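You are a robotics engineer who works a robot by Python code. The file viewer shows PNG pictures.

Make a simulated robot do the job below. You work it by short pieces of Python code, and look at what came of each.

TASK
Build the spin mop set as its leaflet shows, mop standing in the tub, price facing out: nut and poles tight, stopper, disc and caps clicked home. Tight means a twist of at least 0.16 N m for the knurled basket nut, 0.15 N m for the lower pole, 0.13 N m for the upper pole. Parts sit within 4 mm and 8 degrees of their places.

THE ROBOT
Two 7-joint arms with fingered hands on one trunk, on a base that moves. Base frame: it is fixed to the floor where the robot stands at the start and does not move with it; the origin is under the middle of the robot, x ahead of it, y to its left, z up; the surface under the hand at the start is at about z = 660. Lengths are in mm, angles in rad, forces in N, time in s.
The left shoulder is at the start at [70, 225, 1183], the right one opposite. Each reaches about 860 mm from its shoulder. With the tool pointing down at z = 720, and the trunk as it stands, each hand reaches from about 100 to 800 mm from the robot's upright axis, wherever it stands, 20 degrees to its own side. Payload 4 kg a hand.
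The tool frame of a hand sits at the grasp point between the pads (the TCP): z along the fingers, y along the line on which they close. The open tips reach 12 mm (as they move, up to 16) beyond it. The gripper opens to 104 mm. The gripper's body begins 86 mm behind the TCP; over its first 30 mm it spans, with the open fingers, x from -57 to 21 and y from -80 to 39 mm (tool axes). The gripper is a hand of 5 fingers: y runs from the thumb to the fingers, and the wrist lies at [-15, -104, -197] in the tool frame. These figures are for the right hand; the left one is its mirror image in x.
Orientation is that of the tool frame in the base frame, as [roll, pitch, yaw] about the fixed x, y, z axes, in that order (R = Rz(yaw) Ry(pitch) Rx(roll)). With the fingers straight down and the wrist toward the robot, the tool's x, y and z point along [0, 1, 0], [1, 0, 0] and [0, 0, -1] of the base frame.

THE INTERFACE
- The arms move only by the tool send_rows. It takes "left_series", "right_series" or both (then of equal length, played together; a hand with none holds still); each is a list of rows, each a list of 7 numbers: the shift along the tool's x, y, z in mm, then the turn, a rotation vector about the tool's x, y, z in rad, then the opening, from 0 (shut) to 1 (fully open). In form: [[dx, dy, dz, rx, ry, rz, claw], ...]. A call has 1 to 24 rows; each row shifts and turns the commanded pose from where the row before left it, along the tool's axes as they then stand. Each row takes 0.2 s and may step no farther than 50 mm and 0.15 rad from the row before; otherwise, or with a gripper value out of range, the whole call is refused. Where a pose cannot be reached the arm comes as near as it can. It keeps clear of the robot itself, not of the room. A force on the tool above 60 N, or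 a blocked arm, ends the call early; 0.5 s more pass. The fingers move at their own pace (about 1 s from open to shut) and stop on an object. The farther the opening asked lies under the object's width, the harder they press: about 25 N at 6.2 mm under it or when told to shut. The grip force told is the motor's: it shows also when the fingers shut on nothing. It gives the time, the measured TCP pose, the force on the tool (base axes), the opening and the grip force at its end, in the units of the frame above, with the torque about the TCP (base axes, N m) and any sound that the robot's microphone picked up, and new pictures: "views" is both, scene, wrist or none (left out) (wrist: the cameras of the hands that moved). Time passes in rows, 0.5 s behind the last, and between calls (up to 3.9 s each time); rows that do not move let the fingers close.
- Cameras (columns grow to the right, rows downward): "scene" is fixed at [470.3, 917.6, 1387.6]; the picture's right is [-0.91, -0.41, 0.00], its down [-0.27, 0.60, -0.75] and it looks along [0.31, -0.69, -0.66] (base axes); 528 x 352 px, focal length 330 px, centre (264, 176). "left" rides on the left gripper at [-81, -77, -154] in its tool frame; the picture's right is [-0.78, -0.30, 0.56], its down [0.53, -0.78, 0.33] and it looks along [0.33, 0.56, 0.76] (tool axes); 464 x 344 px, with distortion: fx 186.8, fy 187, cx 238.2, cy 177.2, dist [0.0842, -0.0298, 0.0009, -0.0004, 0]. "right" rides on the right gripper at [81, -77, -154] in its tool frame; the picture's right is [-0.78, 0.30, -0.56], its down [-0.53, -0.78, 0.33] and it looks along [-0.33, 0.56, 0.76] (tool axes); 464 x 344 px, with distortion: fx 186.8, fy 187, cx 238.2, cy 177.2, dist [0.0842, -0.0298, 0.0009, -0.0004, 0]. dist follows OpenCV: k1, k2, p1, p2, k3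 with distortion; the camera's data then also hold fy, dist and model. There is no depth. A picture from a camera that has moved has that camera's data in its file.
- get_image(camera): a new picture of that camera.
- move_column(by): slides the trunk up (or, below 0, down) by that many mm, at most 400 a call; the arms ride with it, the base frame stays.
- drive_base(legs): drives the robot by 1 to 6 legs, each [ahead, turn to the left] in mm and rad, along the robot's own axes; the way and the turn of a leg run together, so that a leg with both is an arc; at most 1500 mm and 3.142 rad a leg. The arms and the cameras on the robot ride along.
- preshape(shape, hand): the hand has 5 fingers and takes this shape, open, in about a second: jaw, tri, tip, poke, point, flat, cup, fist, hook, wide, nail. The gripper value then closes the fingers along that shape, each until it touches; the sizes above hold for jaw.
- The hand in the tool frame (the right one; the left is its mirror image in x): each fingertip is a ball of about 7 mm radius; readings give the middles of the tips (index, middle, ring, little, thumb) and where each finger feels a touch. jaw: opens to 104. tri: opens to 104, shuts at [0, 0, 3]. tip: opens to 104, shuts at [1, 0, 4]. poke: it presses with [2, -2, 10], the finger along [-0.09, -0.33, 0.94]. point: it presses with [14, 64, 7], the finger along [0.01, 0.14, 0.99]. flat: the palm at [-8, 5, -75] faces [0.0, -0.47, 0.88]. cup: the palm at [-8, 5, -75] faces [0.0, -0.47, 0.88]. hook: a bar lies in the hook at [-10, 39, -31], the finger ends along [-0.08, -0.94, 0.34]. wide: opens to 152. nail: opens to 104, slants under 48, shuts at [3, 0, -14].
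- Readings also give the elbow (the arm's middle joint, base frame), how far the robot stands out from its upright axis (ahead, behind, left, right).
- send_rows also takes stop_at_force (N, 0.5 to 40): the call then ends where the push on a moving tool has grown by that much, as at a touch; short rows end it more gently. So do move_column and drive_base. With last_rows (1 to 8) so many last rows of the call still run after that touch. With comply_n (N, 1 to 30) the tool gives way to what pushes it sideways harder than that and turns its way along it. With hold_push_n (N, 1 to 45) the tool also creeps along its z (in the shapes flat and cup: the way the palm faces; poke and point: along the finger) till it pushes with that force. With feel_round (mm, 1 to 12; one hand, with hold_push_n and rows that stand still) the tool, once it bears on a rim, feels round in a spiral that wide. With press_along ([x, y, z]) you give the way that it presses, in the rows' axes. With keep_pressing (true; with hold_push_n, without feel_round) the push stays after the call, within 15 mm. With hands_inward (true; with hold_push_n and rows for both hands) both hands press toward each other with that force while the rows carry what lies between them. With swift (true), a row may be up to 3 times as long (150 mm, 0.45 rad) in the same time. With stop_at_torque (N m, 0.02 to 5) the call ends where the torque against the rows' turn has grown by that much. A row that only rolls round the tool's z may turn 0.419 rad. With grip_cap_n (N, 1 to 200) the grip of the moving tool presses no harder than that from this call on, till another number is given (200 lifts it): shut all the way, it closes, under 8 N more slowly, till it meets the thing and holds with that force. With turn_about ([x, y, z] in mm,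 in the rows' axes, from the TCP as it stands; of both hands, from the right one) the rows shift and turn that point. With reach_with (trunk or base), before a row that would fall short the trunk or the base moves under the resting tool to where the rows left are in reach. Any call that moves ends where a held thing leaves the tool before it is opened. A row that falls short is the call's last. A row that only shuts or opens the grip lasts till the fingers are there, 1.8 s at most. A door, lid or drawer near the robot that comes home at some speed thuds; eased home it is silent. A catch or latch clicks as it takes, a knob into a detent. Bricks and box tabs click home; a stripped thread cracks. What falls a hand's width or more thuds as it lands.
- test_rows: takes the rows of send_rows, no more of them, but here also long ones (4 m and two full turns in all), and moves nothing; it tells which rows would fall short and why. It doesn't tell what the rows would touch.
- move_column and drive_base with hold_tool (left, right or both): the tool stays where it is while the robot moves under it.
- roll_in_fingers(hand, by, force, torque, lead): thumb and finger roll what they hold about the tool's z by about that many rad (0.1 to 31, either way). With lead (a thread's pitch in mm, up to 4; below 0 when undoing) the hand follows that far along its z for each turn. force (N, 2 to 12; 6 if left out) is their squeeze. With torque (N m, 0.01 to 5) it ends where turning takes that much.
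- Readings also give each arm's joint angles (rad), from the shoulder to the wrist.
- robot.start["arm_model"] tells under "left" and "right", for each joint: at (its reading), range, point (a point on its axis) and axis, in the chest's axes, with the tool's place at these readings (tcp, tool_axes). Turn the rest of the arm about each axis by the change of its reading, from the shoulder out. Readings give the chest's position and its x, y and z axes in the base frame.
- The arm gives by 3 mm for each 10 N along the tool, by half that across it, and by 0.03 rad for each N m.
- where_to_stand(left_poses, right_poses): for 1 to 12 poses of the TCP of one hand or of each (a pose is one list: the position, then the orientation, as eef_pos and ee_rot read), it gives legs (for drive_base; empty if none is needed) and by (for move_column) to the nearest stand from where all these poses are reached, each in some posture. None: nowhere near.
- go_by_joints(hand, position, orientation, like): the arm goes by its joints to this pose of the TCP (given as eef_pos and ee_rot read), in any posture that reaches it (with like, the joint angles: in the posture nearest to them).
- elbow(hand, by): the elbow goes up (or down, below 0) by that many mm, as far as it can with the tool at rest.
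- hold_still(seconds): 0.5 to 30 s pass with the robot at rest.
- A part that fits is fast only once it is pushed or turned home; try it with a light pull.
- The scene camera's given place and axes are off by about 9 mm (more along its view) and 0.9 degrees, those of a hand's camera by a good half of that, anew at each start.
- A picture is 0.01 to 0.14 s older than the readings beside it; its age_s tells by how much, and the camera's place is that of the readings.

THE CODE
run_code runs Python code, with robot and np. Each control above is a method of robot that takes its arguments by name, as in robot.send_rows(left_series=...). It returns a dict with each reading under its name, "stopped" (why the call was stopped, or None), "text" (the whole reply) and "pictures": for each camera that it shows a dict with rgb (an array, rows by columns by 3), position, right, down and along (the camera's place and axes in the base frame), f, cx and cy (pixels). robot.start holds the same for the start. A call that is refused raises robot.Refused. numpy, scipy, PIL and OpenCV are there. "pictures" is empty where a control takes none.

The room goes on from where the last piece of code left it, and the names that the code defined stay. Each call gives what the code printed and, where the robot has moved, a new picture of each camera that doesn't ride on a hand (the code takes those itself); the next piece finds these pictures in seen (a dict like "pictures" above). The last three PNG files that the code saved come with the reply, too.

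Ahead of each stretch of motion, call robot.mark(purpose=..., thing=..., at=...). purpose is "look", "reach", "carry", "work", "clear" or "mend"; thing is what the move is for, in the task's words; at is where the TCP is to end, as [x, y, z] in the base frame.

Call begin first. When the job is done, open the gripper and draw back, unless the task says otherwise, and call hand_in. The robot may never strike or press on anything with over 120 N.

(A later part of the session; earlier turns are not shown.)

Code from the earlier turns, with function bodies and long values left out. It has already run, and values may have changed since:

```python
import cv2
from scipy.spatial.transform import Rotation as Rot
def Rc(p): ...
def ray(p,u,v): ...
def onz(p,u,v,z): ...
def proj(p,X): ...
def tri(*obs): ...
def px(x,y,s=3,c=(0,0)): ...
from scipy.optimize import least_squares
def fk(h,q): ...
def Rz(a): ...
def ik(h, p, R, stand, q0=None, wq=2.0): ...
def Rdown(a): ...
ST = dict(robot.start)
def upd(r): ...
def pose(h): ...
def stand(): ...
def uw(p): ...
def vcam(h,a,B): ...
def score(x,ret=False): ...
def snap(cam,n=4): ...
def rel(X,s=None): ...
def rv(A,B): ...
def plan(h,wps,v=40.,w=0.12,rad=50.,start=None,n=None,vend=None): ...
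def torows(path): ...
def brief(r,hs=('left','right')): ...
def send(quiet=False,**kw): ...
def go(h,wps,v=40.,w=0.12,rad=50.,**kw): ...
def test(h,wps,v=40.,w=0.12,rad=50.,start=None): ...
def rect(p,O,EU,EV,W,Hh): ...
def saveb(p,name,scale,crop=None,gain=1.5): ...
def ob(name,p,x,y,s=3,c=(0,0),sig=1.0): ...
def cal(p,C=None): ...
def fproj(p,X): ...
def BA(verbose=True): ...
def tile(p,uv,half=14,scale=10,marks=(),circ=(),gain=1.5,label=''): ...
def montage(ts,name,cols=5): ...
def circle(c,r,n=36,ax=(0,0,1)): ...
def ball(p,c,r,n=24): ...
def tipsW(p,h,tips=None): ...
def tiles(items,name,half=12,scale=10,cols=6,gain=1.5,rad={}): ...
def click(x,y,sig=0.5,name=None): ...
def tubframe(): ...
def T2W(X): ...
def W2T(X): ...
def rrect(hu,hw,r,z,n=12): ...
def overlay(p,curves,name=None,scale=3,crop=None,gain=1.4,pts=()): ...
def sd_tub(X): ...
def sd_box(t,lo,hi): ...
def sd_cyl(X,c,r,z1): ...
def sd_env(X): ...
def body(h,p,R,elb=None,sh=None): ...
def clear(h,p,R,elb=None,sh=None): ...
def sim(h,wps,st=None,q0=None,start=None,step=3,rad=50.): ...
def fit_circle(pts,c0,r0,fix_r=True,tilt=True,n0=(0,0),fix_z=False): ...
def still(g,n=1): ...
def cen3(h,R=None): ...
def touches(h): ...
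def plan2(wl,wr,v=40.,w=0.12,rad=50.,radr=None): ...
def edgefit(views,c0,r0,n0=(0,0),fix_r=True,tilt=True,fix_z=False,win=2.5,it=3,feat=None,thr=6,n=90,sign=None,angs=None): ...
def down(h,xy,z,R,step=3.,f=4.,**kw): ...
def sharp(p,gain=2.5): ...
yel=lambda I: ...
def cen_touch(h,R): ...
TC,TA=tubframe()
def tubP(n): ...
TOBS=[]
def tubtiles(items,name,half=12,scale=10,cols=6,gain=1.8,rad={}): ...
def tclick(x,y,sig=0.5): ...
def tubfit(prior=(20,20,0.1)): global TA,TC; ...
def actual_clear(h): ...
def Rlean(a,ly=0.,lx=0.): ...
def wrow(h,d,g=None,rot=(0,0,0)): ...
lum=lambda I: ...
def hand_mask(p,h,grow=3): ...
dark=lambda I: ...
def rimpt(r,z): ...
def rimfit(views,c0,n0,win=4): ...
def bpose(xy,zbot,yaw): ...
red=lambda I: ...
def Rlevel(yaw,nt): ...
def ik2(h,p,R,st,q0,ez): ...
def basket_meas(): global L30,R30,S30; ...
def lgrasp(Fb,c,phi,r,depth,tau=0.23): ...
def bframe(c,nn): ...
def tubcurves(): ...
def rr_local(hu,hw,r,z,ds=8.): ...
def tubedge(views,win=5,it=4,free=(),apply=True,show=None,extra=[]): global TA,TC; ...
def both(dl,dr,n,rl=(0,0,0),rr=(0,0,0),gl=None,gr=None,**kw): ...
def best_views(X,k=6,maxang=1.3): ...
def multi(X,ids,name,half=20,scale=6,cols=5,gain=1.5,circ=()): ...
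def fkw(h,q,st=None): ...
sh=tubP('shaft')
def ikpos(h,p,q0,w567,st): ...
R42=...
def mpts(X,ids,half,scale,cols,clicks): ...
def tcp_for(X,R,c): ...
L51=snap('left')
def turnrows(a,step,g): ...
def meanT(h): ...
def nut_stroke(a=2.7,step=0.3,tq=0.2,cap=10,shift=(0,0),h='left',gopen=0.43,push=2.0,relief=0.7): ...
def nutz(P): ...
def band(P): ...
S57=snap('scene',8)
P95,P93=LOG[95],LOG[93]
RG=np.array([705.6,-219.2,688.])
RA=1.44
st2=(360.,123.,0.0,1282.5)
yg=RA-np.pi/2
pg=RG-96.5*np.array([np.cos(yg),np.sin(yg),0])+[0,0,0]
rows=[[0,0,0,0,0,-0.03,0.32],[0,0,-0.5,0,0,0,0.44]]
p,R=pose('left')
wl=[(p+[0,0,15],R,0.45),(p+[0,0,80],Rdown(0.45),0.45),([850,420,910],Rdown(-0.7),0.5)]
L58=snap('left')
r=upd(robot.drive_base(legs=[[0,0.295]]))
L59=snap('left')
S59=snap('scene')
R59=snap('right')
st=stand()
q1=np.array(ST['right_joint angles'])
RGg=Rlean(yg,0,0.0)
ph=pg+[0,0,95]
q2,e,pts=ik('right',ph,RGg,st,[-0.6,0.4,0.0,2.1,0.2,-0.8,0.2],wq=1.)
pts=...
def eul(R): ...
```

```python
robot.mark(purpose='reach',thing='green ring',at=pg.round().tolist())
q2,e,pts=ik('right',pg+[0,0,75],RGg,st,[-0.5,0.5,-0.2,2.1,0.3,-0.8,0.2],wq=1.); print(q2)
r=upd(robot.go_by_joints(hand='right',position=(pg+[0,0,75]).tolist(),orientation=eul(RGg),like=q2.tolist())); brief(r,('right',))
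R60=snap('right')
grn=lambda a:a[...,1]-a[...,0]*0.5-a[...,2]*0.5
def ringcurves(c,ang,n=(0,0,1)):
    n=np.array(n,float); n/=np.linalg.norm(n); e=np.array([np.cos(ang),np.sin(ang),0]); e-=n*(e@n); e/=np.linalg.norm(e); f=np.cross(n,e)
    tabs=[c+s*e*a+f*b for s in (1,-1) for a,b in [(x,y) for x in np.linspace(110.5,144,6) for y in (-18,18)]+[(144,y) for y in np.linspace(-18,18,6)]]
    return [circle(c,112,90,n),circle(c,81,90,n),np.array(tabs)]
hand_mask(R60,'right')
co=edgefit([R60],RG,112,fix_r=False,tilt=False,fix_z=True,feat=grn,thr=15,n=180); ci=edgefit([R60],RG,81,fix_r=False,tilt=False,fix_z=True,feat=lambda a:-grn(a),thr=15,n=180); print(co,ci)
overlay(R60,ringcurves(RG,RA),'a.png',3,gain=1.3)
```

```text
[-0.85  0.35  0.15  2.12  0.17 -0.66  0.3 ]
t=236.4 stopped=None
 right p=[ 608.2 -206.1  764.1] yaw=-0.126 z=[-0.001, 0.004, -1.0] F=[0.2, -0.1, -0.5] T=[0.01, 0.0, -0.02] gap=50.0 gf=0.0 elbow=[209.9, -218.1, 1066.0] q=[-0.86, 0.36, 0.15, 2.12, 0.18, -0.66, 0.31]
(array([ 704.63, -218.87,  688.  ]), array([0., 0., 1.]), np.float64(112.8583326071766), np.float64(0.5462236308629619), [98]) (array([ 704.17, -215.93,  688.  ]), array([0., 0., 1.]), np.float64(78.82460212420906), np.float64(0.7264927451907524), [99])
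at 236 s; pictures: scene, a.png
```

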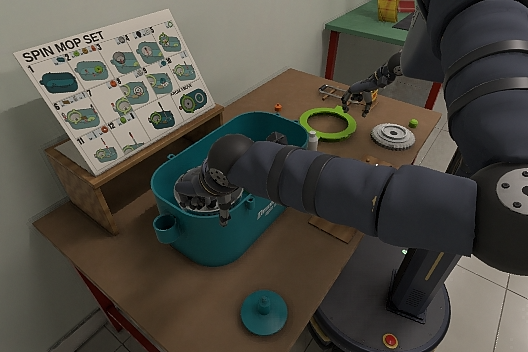

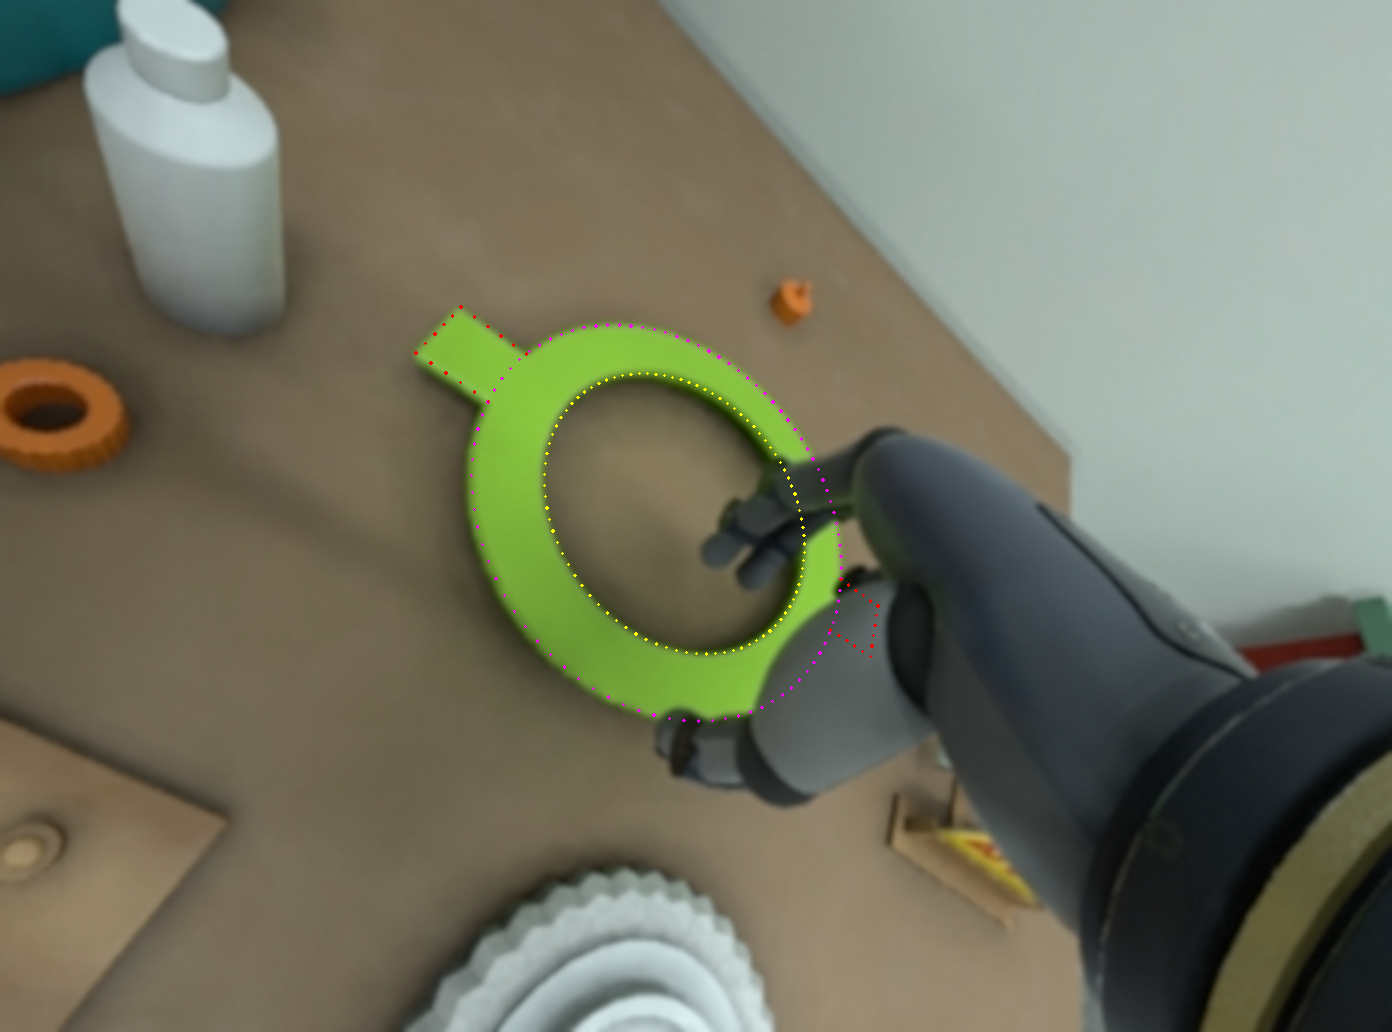

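```python
for P_ in (R42,R59): hand_mask(P_,'right')
hand_mask(P95,'left')
print(edgefit([R42,R59,R60],RG,112,fix_r=False,tilt=False,feat=grn,thr=15,n=180))
print(edgefit([R42,R59,R60,S57],RG,112,fix_r=False,tilt=False,feat=grn,thr=15,n=180))
print(tri((cal(R60),*px(461,306)),(cal(R59),*px(134,568)),(cal(R42),*px(68,75,6,(0,105)))))
print(tri((cal(R60),*px(527,354)),(cal(R59),*px(185,621)),(cal(R42),*px(207,165,6,(0,105)))))
print(tri((cal(R60),*px(487,403)),(cal(R59),*px(78,668)),(cal(R42),*px(52,236,6,(0,105)))))
print(tri((cal(P95),*px(622,140,8,(110,45))),(cal(R42),*px(1035,700,6,(0,105))),(cal(S57),*px(660,142,14,(290,95)))))
print(tri((cal(P95),*px(708,96,8,(110,45))),(cal(R42),*px(970,797,6,(0,105))),(cal(S57),*px(778,172,14,(290,95)))))
print(tri((cal(P95),*px(585,255,8,(110,45))),(cal(R42),*px(945,638,6,(0,105))),(cal(R59),*px(480,970))))
```

```text
(array([ 703.97, -218.37,  688.47]), array([0., 0., 1.]), np.float64(111.86573362615655), np.float64(0.7822077112370528), [102, 88, 92])
(array([ 704.33, -218.43,  687.91]), array([0., 0., 1.]), np.float64(111.96104495023064), np.float64(0.8479453056153418), [104, 86, 87, 146])
(array([739.76, -79.38, 690.82]), array([0.63, 0.52, 0.73]))
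(array([ 736.84, -112.39,  689.25]), array([0.25, 0.36, 0.43]))
(array([ 700.95, -107.59,  687.73]), array([0.52, 1.11, 1.34]))
(array([ 706.13, -363.64,  688.99]), array([0.9 , 1.19, 1.1 ]))
(array([ 669.53, -358.22,  690.87]), array([2.03, 1.5 , 0.71]))
(array([ 709.7 , -329.98,  688.19]), array([1.01, 0.6 , 1.39]))
at 236 s; pictures: none, as the robot has not moved
```

```python
RG=np.array([704.6,-218.6,688.5]); RGg=Rlean(yg,0,-0.07)
pg=tcp_for(RG-96.3*np.array([np.cos(yg),np.sin(yg),0])-[0,0,2.6],RGg,[-0.3,-0.3,3.45])
r=go('right',[(pg+[0,0,20],RGg,0.44),(pg,RGg,0.42)],v=25,rad=8)
R61=snap('right'); hand_mask(R61,'right'); p,R=pose('right')
c=edgefit([R61],RG,112,fix_r=True,tilt=False,feat=grn,thr=15,n=180); print(c,R.T@(c[0]-p), R.T@(RG-pg))
c=edgefit([R61],RG,112,fix_r=True,tilt=False,fix_z=True,feat=grn,thr=15,n=180); print(c,R.T@(c[0]-p))
overlay(R61,ringcurves(RG,RA),'a.png',6,gain=1.3,crop=(140,70,340,280)); print(pg)
```

```text
t=238.4 stopped=None
 right p=[ 612.4 -206.9  688.8] yaw=-0.138 z=[0.07, -0.015, -0.997] F=[-0.2, 0.1, 0.0] T=[0.01, 0.01, 0.04] gap=44.0 gf=0.0 elbow=[227.5, -192.6, 1039.7] q=[-0.76, 0.27, 0.1, 1.83, 0.09, -0.38, 0.28]
 right joints allow a turn about the tool's z of: [0.349, -1.047]
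(array([ 699.35, -217.98,  691.9 ]), array([0., 0., 1.]), 112, np.float64(0.6088008764533698), [83]) [ 1.04 87.64  3.17] [ 0.47 95.93  7.74]
(array([ 703.55, -217.35,  688.5 ]), array([0., 0., 1.]), 112, np.float64(1.1691788922820823), [67]) [ 2.26 91.46  6.85]
[ 609.22 -205.75  689.36]
at 238 s; pictures: scene, a.png
```

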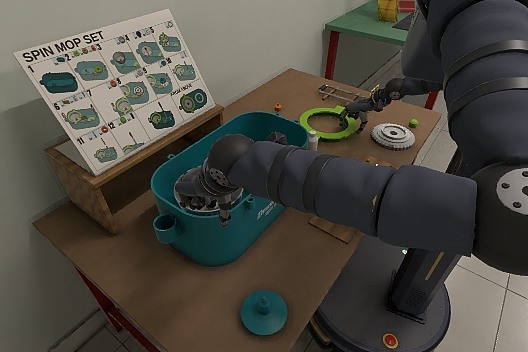

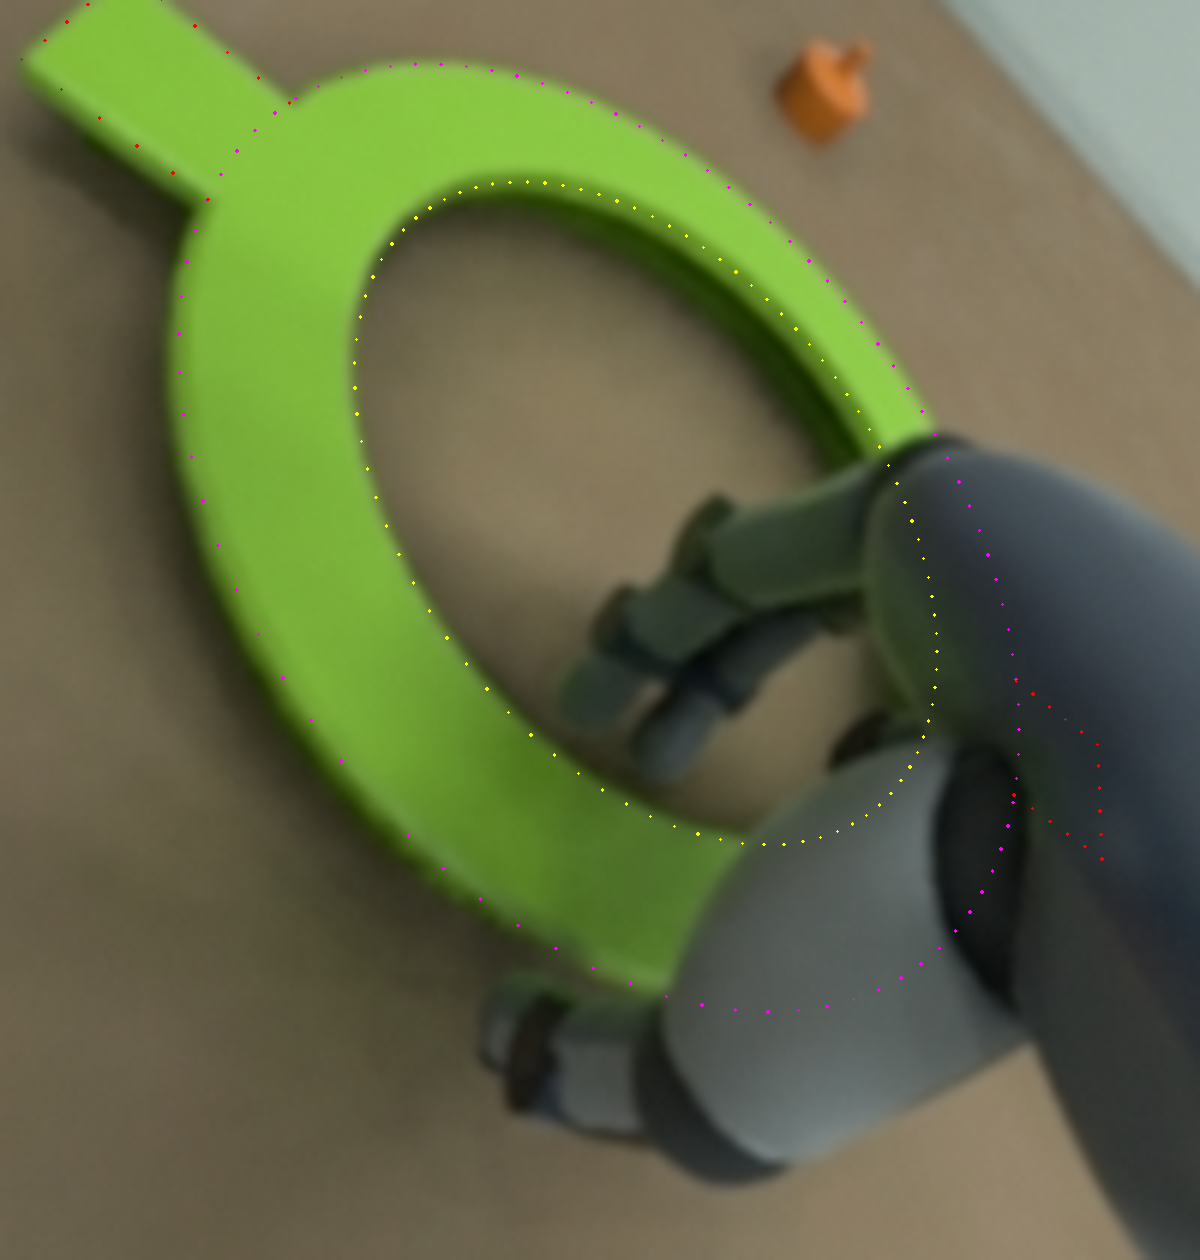

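```python
d=pg-p
r=send(right=[wrow('right',d*0.6,0.40),wrow('right',d*0.4,0.36)]+still(0.0,2),grip_cap_n=200)
print(ST['right_fingertips'])
robot.mark(purpose='carry',thing='green ring',at=[828,316,857])
r=send(right=[wrow('right',[0,0,z]) for z in (3,6,9,9,5)]+still(0.0,2))
print(ST.get('right_mean force'))
R62=snap('right'); S62=snap('scene'); hand_mask(R62,'right'); p,R=pose('right')
c0=p+R@np.array([0.47,95.93,7.74])
c=edgefit([R62,S62],c0,112,fix_r=True,tilt=True,feat=grn,thr=15,n=180,win=4); print(c,c0)
overlay(R62,ringcurves(c0,RA),'a.png',6,gain=1.3,crop=(140,70,340,280)); overlay(S62,ringcurves(c0,RA),'b.png',12,gain=1.2,crop=(290,85,380,150))
```

```text
t=240.8 stopped=None
 right p=[ 608.3 -205.2  690.1] yaw=-0.139 z=[0.068, -0.015, -0.998] F=[0.0, 0.2, -0.2] T=[0.01, 0.02, 0.01] gap=24.7 gf=17.1 elbow=[223.6, -188.1, 1038.6] q=[-0.77, 0.26, 0.1, 1.84, 0.09, -0.38, 0.27]
 right_touch: [[10.3, 13.4, 3.7], [-9.8, 16.2, 2.6], -, -, [-0.9, -15.7, 2.6]] | right joints allow a turn about the tool's z of: [0.349, -1.047]
[[8.5, 16.2, 4.2], [-8.3, 19.1, 3.2], [-25.2, -6.8, -61.7], [-36.1, -7.9, -67.6], [-1.1, -21.5, 1.8]]
t=242.3 stopped=None
 right p=[ 607.9 -204.9  720.4] yaw=-0.139 z=[0.066, -0.014, -0.998] F=[0.1, -0.1, -1.3] T=[-0.01, 0.11, 0.02] gap=23.0 gf=25.5 elbow=[213.3, -196.8, 1052.8] q=[-0.82, 0.28, 0.13, 1.96, 0.1, -0.46, 0.28]
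 right_touch: [[9.8, 12.9, 4.2], [-10.3, 16.8, 1.9], -, -, [-0.2, -16.2, 2.9]] | right joints allow a turn about the tool's z of: [0.349, -0.873]
[-0.06, -0.19, -0.65]
(array([ 701.59, -209.74,  718.04]), array([-0.01,  0.  ,  1.  ]), 112, np.float64(0.8489898226435264), [84, 120]) [ 703.26 -217.85  719.15]
at 242 s; pictures: scene, a.png, b.png
```

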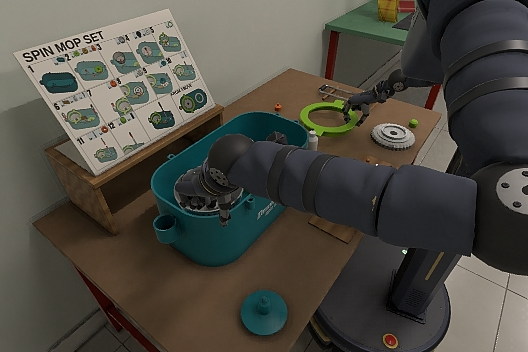

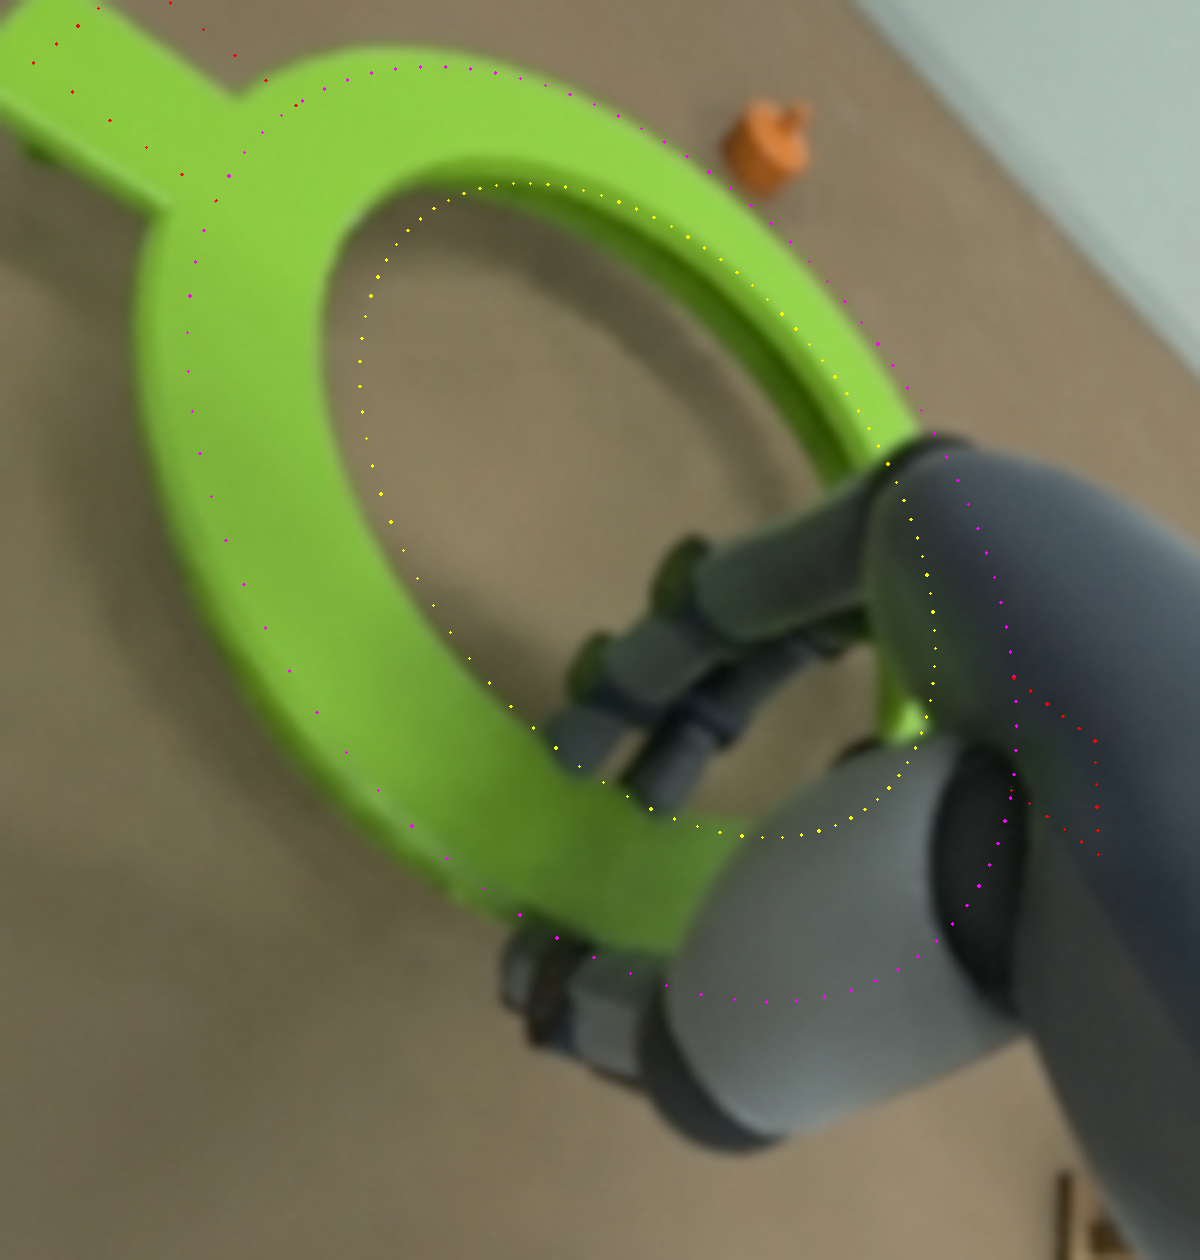

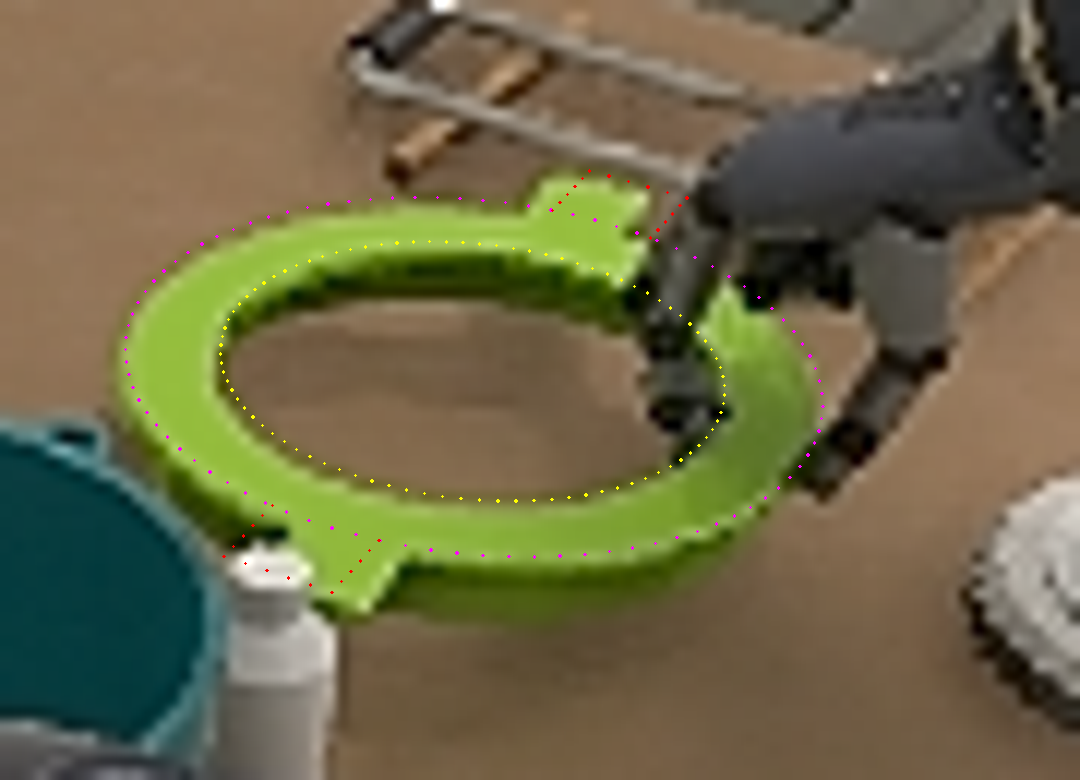

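```python
def ring_outline():
    P=[];N=[]
    for a in np.linspace(0,2*np.pi,120,endpoint=False):
        c,s=np.cos(a),np.sin(a)
        if abs(s)*112>24: P.append([112*c,112*s,0]); N.append([c,s,0])
        P.append([81*c,81*s,0]); N.append([-c,-s,0])
    for sg in (1,-1):
        for x in np.linspace(116,140,10):
            for y in (-1,1): P.append([sg*x,18*y,0]); N.append([0,y,0])
        for y in np.linspace(-13,13,8): P.append([sg*144,y,0]); N.append([sg,0,0])
    return np.array(P,float),np.array(N,float)
def edge_obs(p,X,Nw,feat,win,thr,vis=None,it=0):
    q=cal(p); im=np.asarray(p['rgb'],np.float32); cc=(X-q['position'])@Rc(q).T
    ok=(cc[:,2]>20)&(np.hypot(cc[:,0],cc[:,1])<1.7*cc[:,2])
    if vis is not None: ok&=vis
    T=np.cross(Nw,[0,0,1.]) if it==0 else it
    uv=fproj(q,X); t=fproj(q,X+T)-uv; t/=np.linalg.norm(t,axis=1)[:,None]+1e-9; nn=np.c_[-t[:,1],t[:,0]]; nn*=np.sign(((fproj(q,X+Nw)-uv)*nn).sum(1))[:,None]
    s=np.arange(-win-1,win+1.01,0.25); XY=(uv[:,None]+s[None,:,None]*nn[:,None]).astype(np.float32)
    F=feat(cv2.remap(im,XY[...,0],XY[...,1],cv2.INTER_CUBIC)); g=F[:,:-8]-F[:,8:]; k=g.argmax(1)
    ok&=(g.max(1)>thr)&(k>0)&(k<g.shape[1]-1)&(uv.min(1)>3)&(uv[:,0]<im.shape[1]-4)&(uv[:,1]<im.shape[0]-4)
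    if 'mask' in p: ii=np.clip(uv.round().astype(int),0,[im.shape[1]-1,im.shape[0]-1]); ok&=p['mask'][ii[:,1],ii[:,0]]==0
    i=np.where(ok)[0]; return i,uv[i]+s[4:-4][k[i]][:,None]*nn[i],nn[i]
def ringfit(views,c,Rr,win=4,it=4,thr=18):
    P,N=ring_outline(); c=np.array(c,float)
    for k in range(it):
        X=c+P@Rr.T; Nw=N@Rr.T; obs=[]
        for p in views:
            d=cal(p)['position']-X; d/=np.linalg.norm(d,axis=1)[:,None]; fac=(d*Nw).sum(1)
            obs.append((p,)+edge_obs(p,X,Nw,grn,win if k<2 else 2,thr,vis=fac<0.1))
        def f(x):
            XX=c+x[:3]+P@(Rot.from_rotvec(x[3:]).as_matrix()@Rr).T
            return np.concatenate([((fproj(cal(p),XX[i])-m)*n).sum(1) for p,i,m,n in obs if len(i)]+[x*[.03,.03,.03,3,3,3]])
        s=least_squares(f,np.zeros(6),loss='cauchy',f_scale=0.5,x_scale=[1,1,1,.01,.01,.01]); c=c+s.x[:3]; Rr=Rot.from_rotvec(s.x[3:]).as_matrix()@Rr
    print('ring',c.round(1),'ang %.3f'%np.arctan2(Rr[1,0],Rr[0,0]),'n',(Rr[:,2]*1000).round(0)[:2],[len(o[1]) for o in obs],'med %.2f'%np.median(np.abs(s.fun)))
    return c,Rr
def ringdraw(c,Rr):
    P,N=ring_outline(); return [c+P@Rr.T]+[np.vstack([circle(c+Rr@[sg*134,0,-z],4.5,12) for sg in (1,-1) for z in (25,)])]
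cR_,RR_=ringfit([R62,S62],[701.6,-209.7,718],Rz(1.525))
ringfit([R62],cR_,RR_); ringfit([R42,R59,R60,R61,S57],RG,Rz(1.44))
overlay(R62,ringdraw(cR_,RR_),'a.png',6,gain=1.3,crop=(120,60,340,280))
p,R=pose('right'); RC_t=R.T@(cR_-p); RR_t=R.T@RR_
```

```text
ring [ 702.6 -210.   719.8] ang 1.522 n [17.  1.] [84, 136] med 0.24
ring [ 704.9 -209.5  718.6] ang 1.516 n [17. 10.] [87] med 0.10
ring [ 704.3 -218.4  689.4] ang 1.441 n [5. 5.] [135, 93, 93, 82, 139] med 0.26
at 242 s; pictures: a.png
```

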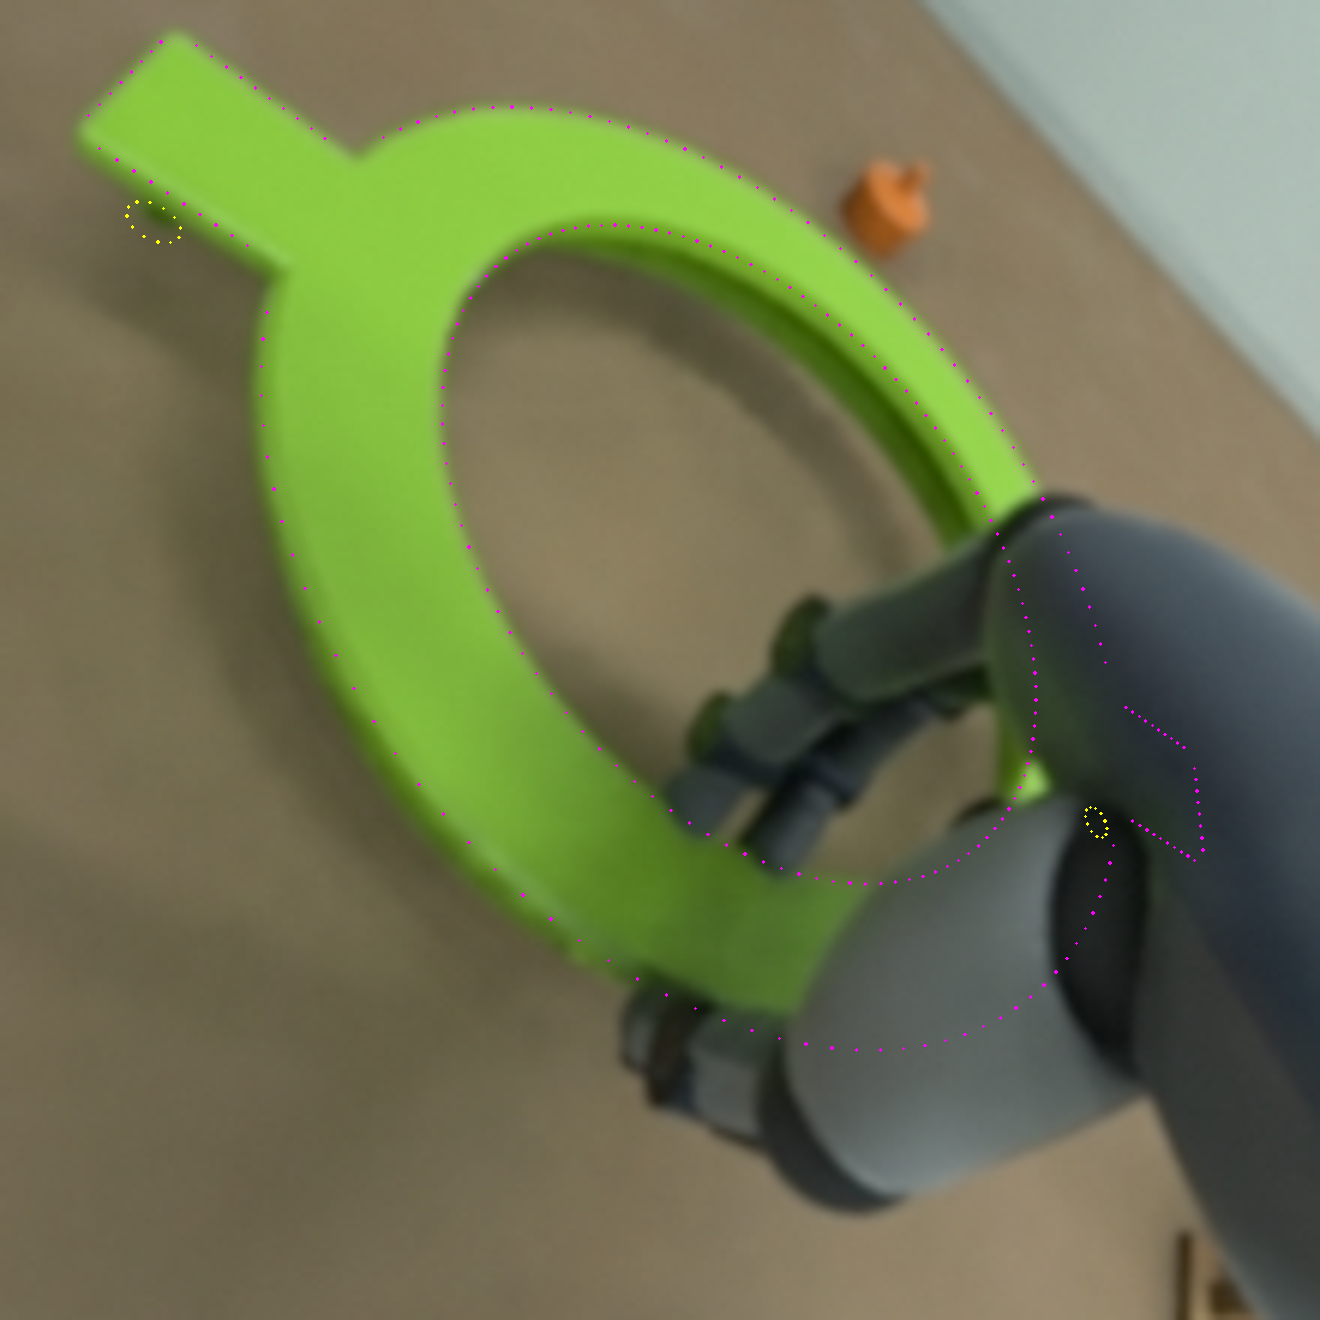

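```python
def hand_for_ring(c,ang):
    Rh=Rz(ang)@RR_t.T; return (np.array(c,float)-Rh@RC_t,Rh,0)
sh=tubP('shaft'); AF=TA+np.pi
wr=[hand_for_ring([715,-212,810],1.53),hand_for_ring([770,-170,910],1.75),hand_for_ring([840,90,915],2.35),hand_for_ring([sh[0],sh[1]-15,908],AF),hand_for_ring([sh[0],sh[1],884],AF)]
sim('right',wr,step=3); test('right',wr)
```

```text
[ 608. -205.  720.] e=0 [-0.82  0.27  0.12  1.95  0.1  -0.46  0.28] elb [ 214. -194. 1052.] [(91, 'palm', 'table'), (142, 'palm', 'card')]
[ 626. -205.  811.] e=0 [-0.89  0.37  0.2   2.25  0.18 -0.67  0.31] elb [ 204. -225. 1077.] [(182, 'palm', 'table'), (188, 'palm', 'card')]
[ 683. -168.  904.] e=0 [-0.72  0.64  0.19  2.46  0.4  -0.98  0.3 ] elb [ 273. -304. 1074.] [(222, 'palm', 'bottle'), (257, 'palm', 'tub')]
[734. -61. 912.] e=0 [-0.26  0.61 -0.22  2.39  0.42 -1.18  0.17] elb [ 381. -289. 1016.] [(162, 'palm', 'tub'), (183, 'palm', 'bottle')]
[777.  51. 913.] e=0 [ 0.1   0.42 -0.52  2.19  0.47 -1.29 -0.  ] elb [ 480. -229.  982.] [(99, 'palm', 'tub'), (188, 'palm', 'bottle')]
[801. 167. 910.] e=0 [ 0.33  0.19 -0.72  1.92  0.5  -1.3  -0.14] elb [ 550. -151.  980.] [(120, 'palm', 'tub'), (173, 'palm', 'stand')]
[824. 284. 907.] e=0 [ 0.53 -0.07 -0.83  1.51  0.6  -1.22 -0.34] elb [ 609.  -65. 1008.] [(126, 'palm', 'tub'), (172, 'palm', 'stand')]
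[828. 317. 883.] e=0 [ 0.56 -0.15 -0.86  1.34  0.61 -1.13 -0.41] elb [ 613.  -39. 1016.] [(110, 'palm', 'tub'), (162, 'palm', 'stand')]
every row is in reach
right fingertips at the last pose, as now bent (base frame): [[821.0, 336.0, 882.0], [840.0, 334.0, 883.0], [846.0, 301.0, 949.0], [857.0, 295.0, 955.0], [819.0, 297.0, 880.0]]
at 242 s; pictures: scene
```

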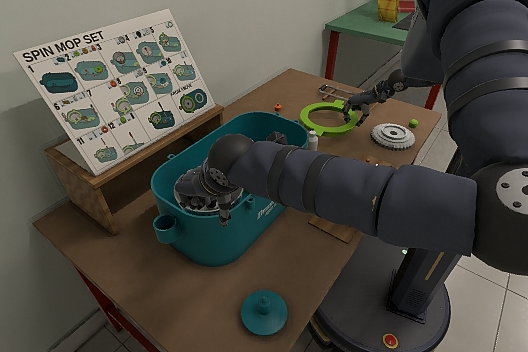

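```python
wr=[hand_for_ring([715,-212,810],1.53),hand_for_ring([780,-170,920],1.75),hand_for_ring([845,90,925],2.35),hand_for_ring([sh[0],sh[1]-40,920],AF-0.05),hand_for_ring([sh[0],sh[1],900],AF)]
r=go('right',wr,v=34,w=0.09,rad=50)
L63=snap('left'); R63=snap('right'); S63=snap('scene'); hand_mask(R63,'right'); hand_mask(L63,'left'); p,R=pose('right')
c1,R1=ringfit([L63,R63],p+R@RC_t,R@RR_t,win=6)
ringfit([L63],c1,R1); ringfit([R63],c1,R1); tubedge([L63],apply=False)
overlay(L63,ringdraw(c1,R1)+[np.vstack([circle(tubP(n),r_,16) for n in ('sockF','sockB') for r_ in (7,10)])],'a.png',6,gain=1.3,crop=(190,20,410,200))
overlay(R63,ringdraw(c1,R1)+[np.vstack([circle(tubP(n),r_,16) for n in ('sockF','sockB') for r_ in (7,10)])],'b.png',6,gain=1.3,crop=(120,60,340,280))
```

```text
t=247.6 stopped=None
 right p=[825.6 317.7 899.9] yaw=1.286 z=[0.034, 0.077, -0.996] F=[0.2, 0.2, -1.1] T=[-0.09, 0.02, 0.01] gap=23.0 gf=25.1 elbow=[650.2, -67.4, 1037.9] q=[0.71, -0.05, -1.06, 1.39, 0.74, -1.06, -0.22]
 right_touch: [[9.7, 13.0, 5.0], [-10.6, 15.4, 2.1], -, -, [-1.5, -15.0, 3.6]] | right joints allow a turn about the tool's z of: [0.698, -1.047]
ring [842.6 412.8 897.8] ang 2.970 n [-6. 17.] [131, 83] med 0.27
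ring [842.8 413.  898.2] ang 2.969 n [-3. 19.] [132] med 0.23
ring [841.2 411.6 898.9] ang 2.958 n [-11.  24.] [85] med 0.22
tubedge [826.26 301.8   -0.2  121.   228.    86.   849.5 ] d [ 0.9 -0.1 -3.8] n 17 med 0.03 shaft [848.6 409.7 760.9]
at 248 s; pictures: scene, a.png, b.png
```

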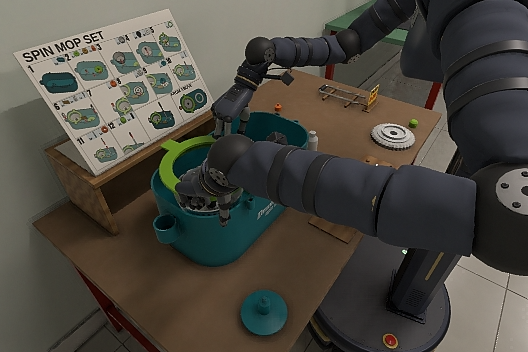

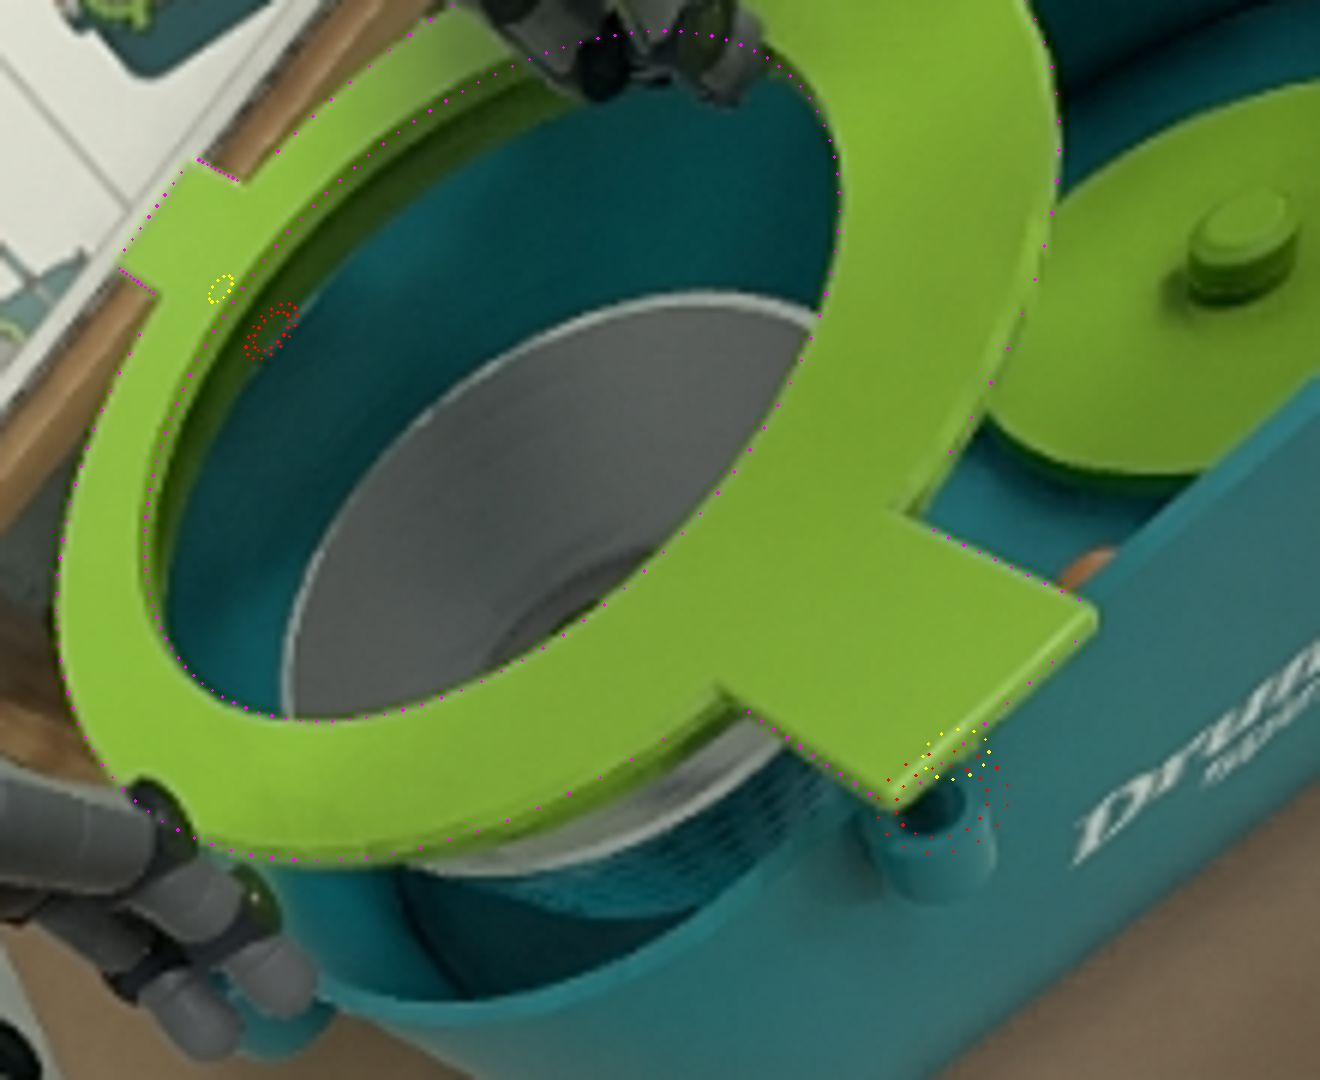

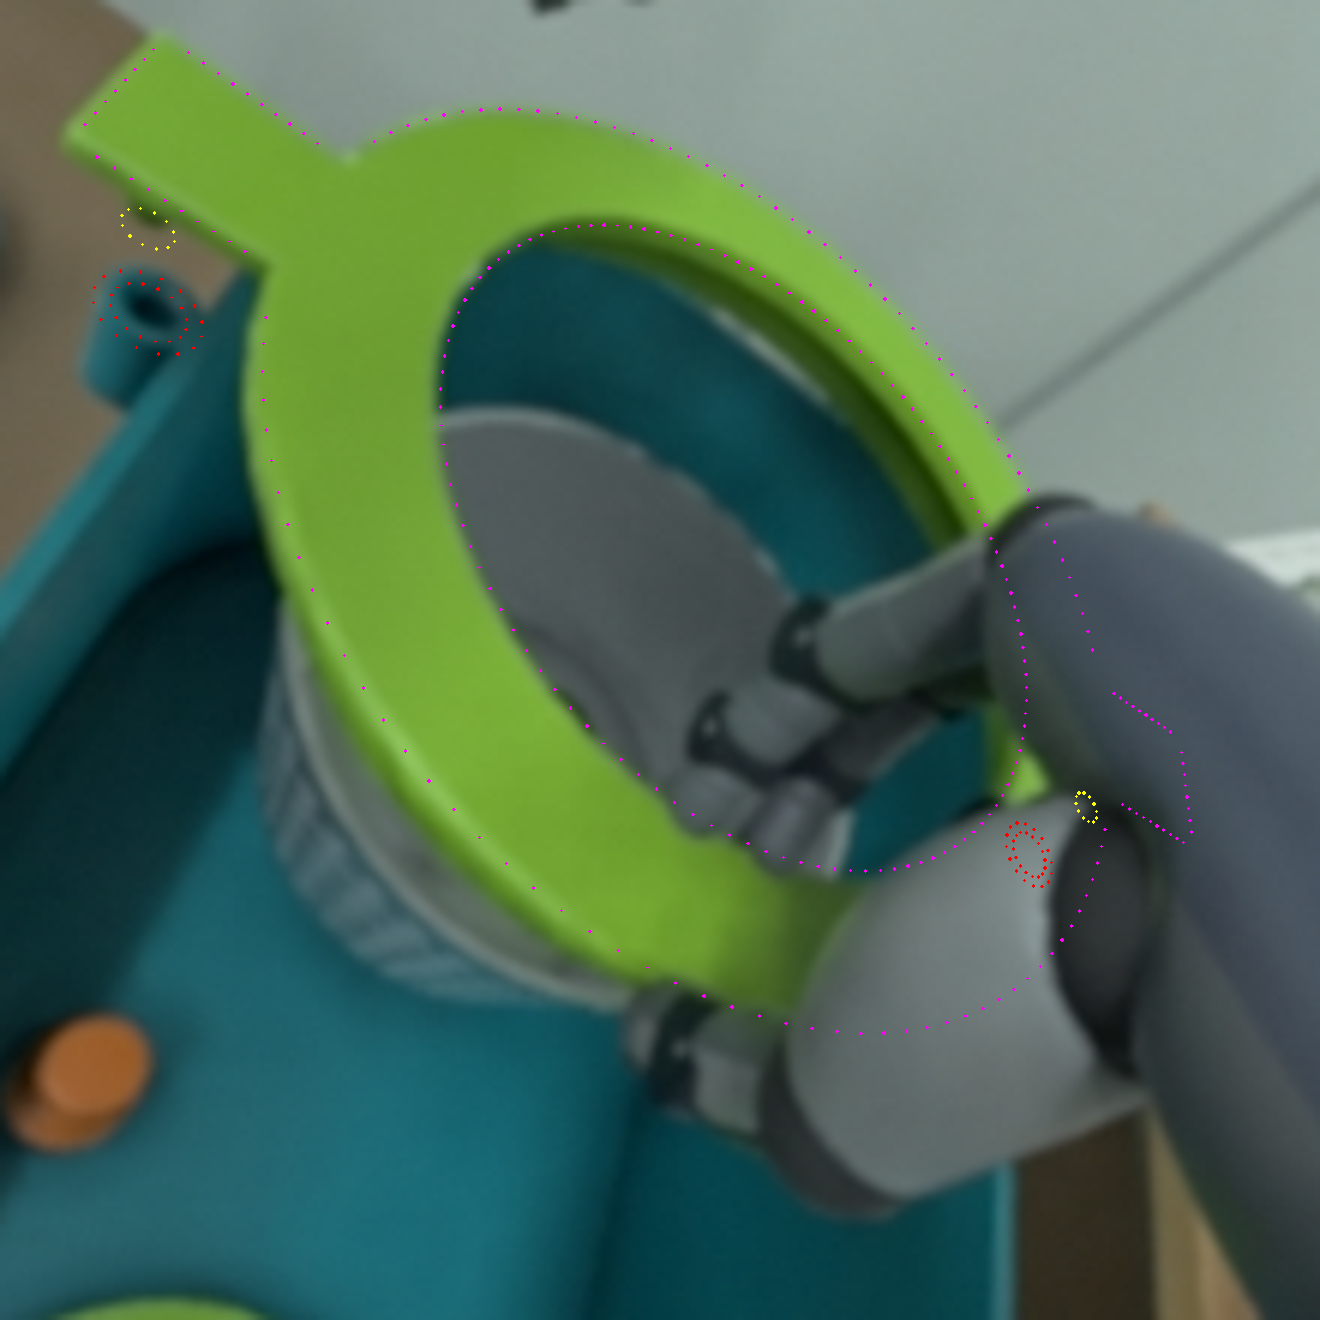

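```python
TOBS.clear()
tubtiles([('sockF',L59),('sockB',L59),('sockF',R63),('sockB',L51),('sockF',L58),('sockB',L58)],'a.png',half=14,scale=14,cols=3,rad={'sockF':[7.5,10.5],'sockB':[7.5,10.5]})
print(L59['position'],L63['position'])
```

```text
[ 638.3  508.  1066. ] [ 638.4  508.4 1065.7]
at 248 s; pictures: a.png
```

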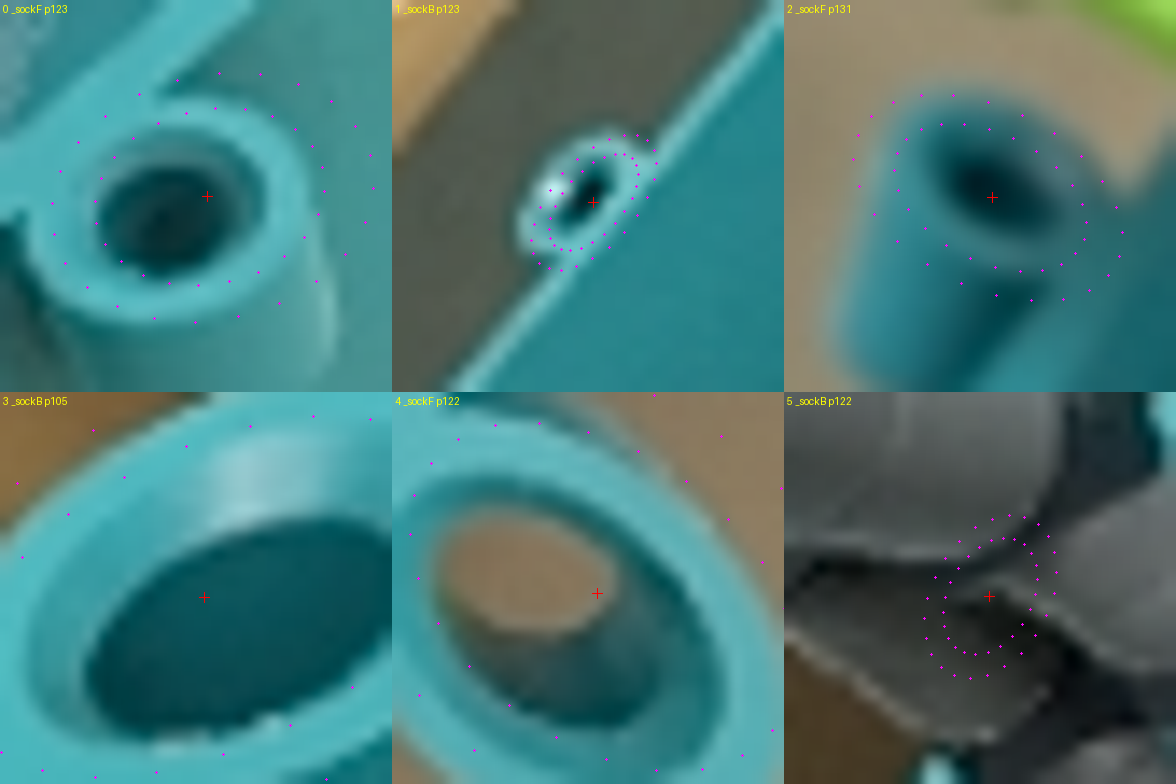

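```python
for xy in [(171,208),(583,196),(995,180),(238,580),(575,618)]: tclick(*xy)
for n,P_,u,v,s in TOBS: print(n,P_['id'],onz(cal(P_),u,v,850).round(1),onz(cal(P_),u,v,851.5).round(1),tubP(n).round(1))
print(tri(*[(cal(P_),u,v) for n,P_,u,v,s in TOBS if n=='sockF']), tri(*[(cal(P_),u,v) for n,P_,u,v,s in TOBS if n=='sockB']))
cl,Rl=ringfit([L63],c1,R1); cr,Rr_=ringfit([R63],c1,R1)
for c_,R_ in ((cl,Rl),(cr,Rr_)): print([ (c_+R_@[s*134,0,-21]).round(1) for s in (1,-1)])
```

```text
sockF 123 [717.  437.9 850. ] [716.4 438.4 851.5] [715.4 435.9 849.9]
sockB 123 [980.4 383.3 850. ] [978.1 384.1 851.5] [978.1 383.5 849.6]
sockF 131 [715.2 437.8 850. ] [715.2 436.4 851.5] [715.4 435.9 849.9]
sockB 105 [978.7 382.7 850. ] [977.5 381.7 851.5] [978.1 383.5 849.6]
sockF 122 [716.  437.5 850. ] [716.2 437.3 851.5] [715.4 435.9 849.9]
(array([715.98, 437.7 , 850.39]), array([0.87, 0.84, 0.21])) (array([979.45, 383.24, 849.93]), array([0.63, 0.63]))
ring [842.8 413.  898.2] ang 2.969 n [-3. 19.] [132] med 0.23
ring [841.2 411.6 898.9] ang 2.958 n [-11.  24.] [85] med 0.22
[array([710.9, 435.6, 876.4]), array([974.9, 389.6, 878. ])]
[array([709.7, 435.6, 875.9]), array([973.2, 386.5, 880. ])]
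at 248 s; pictures: none, as the robot has not moved
```

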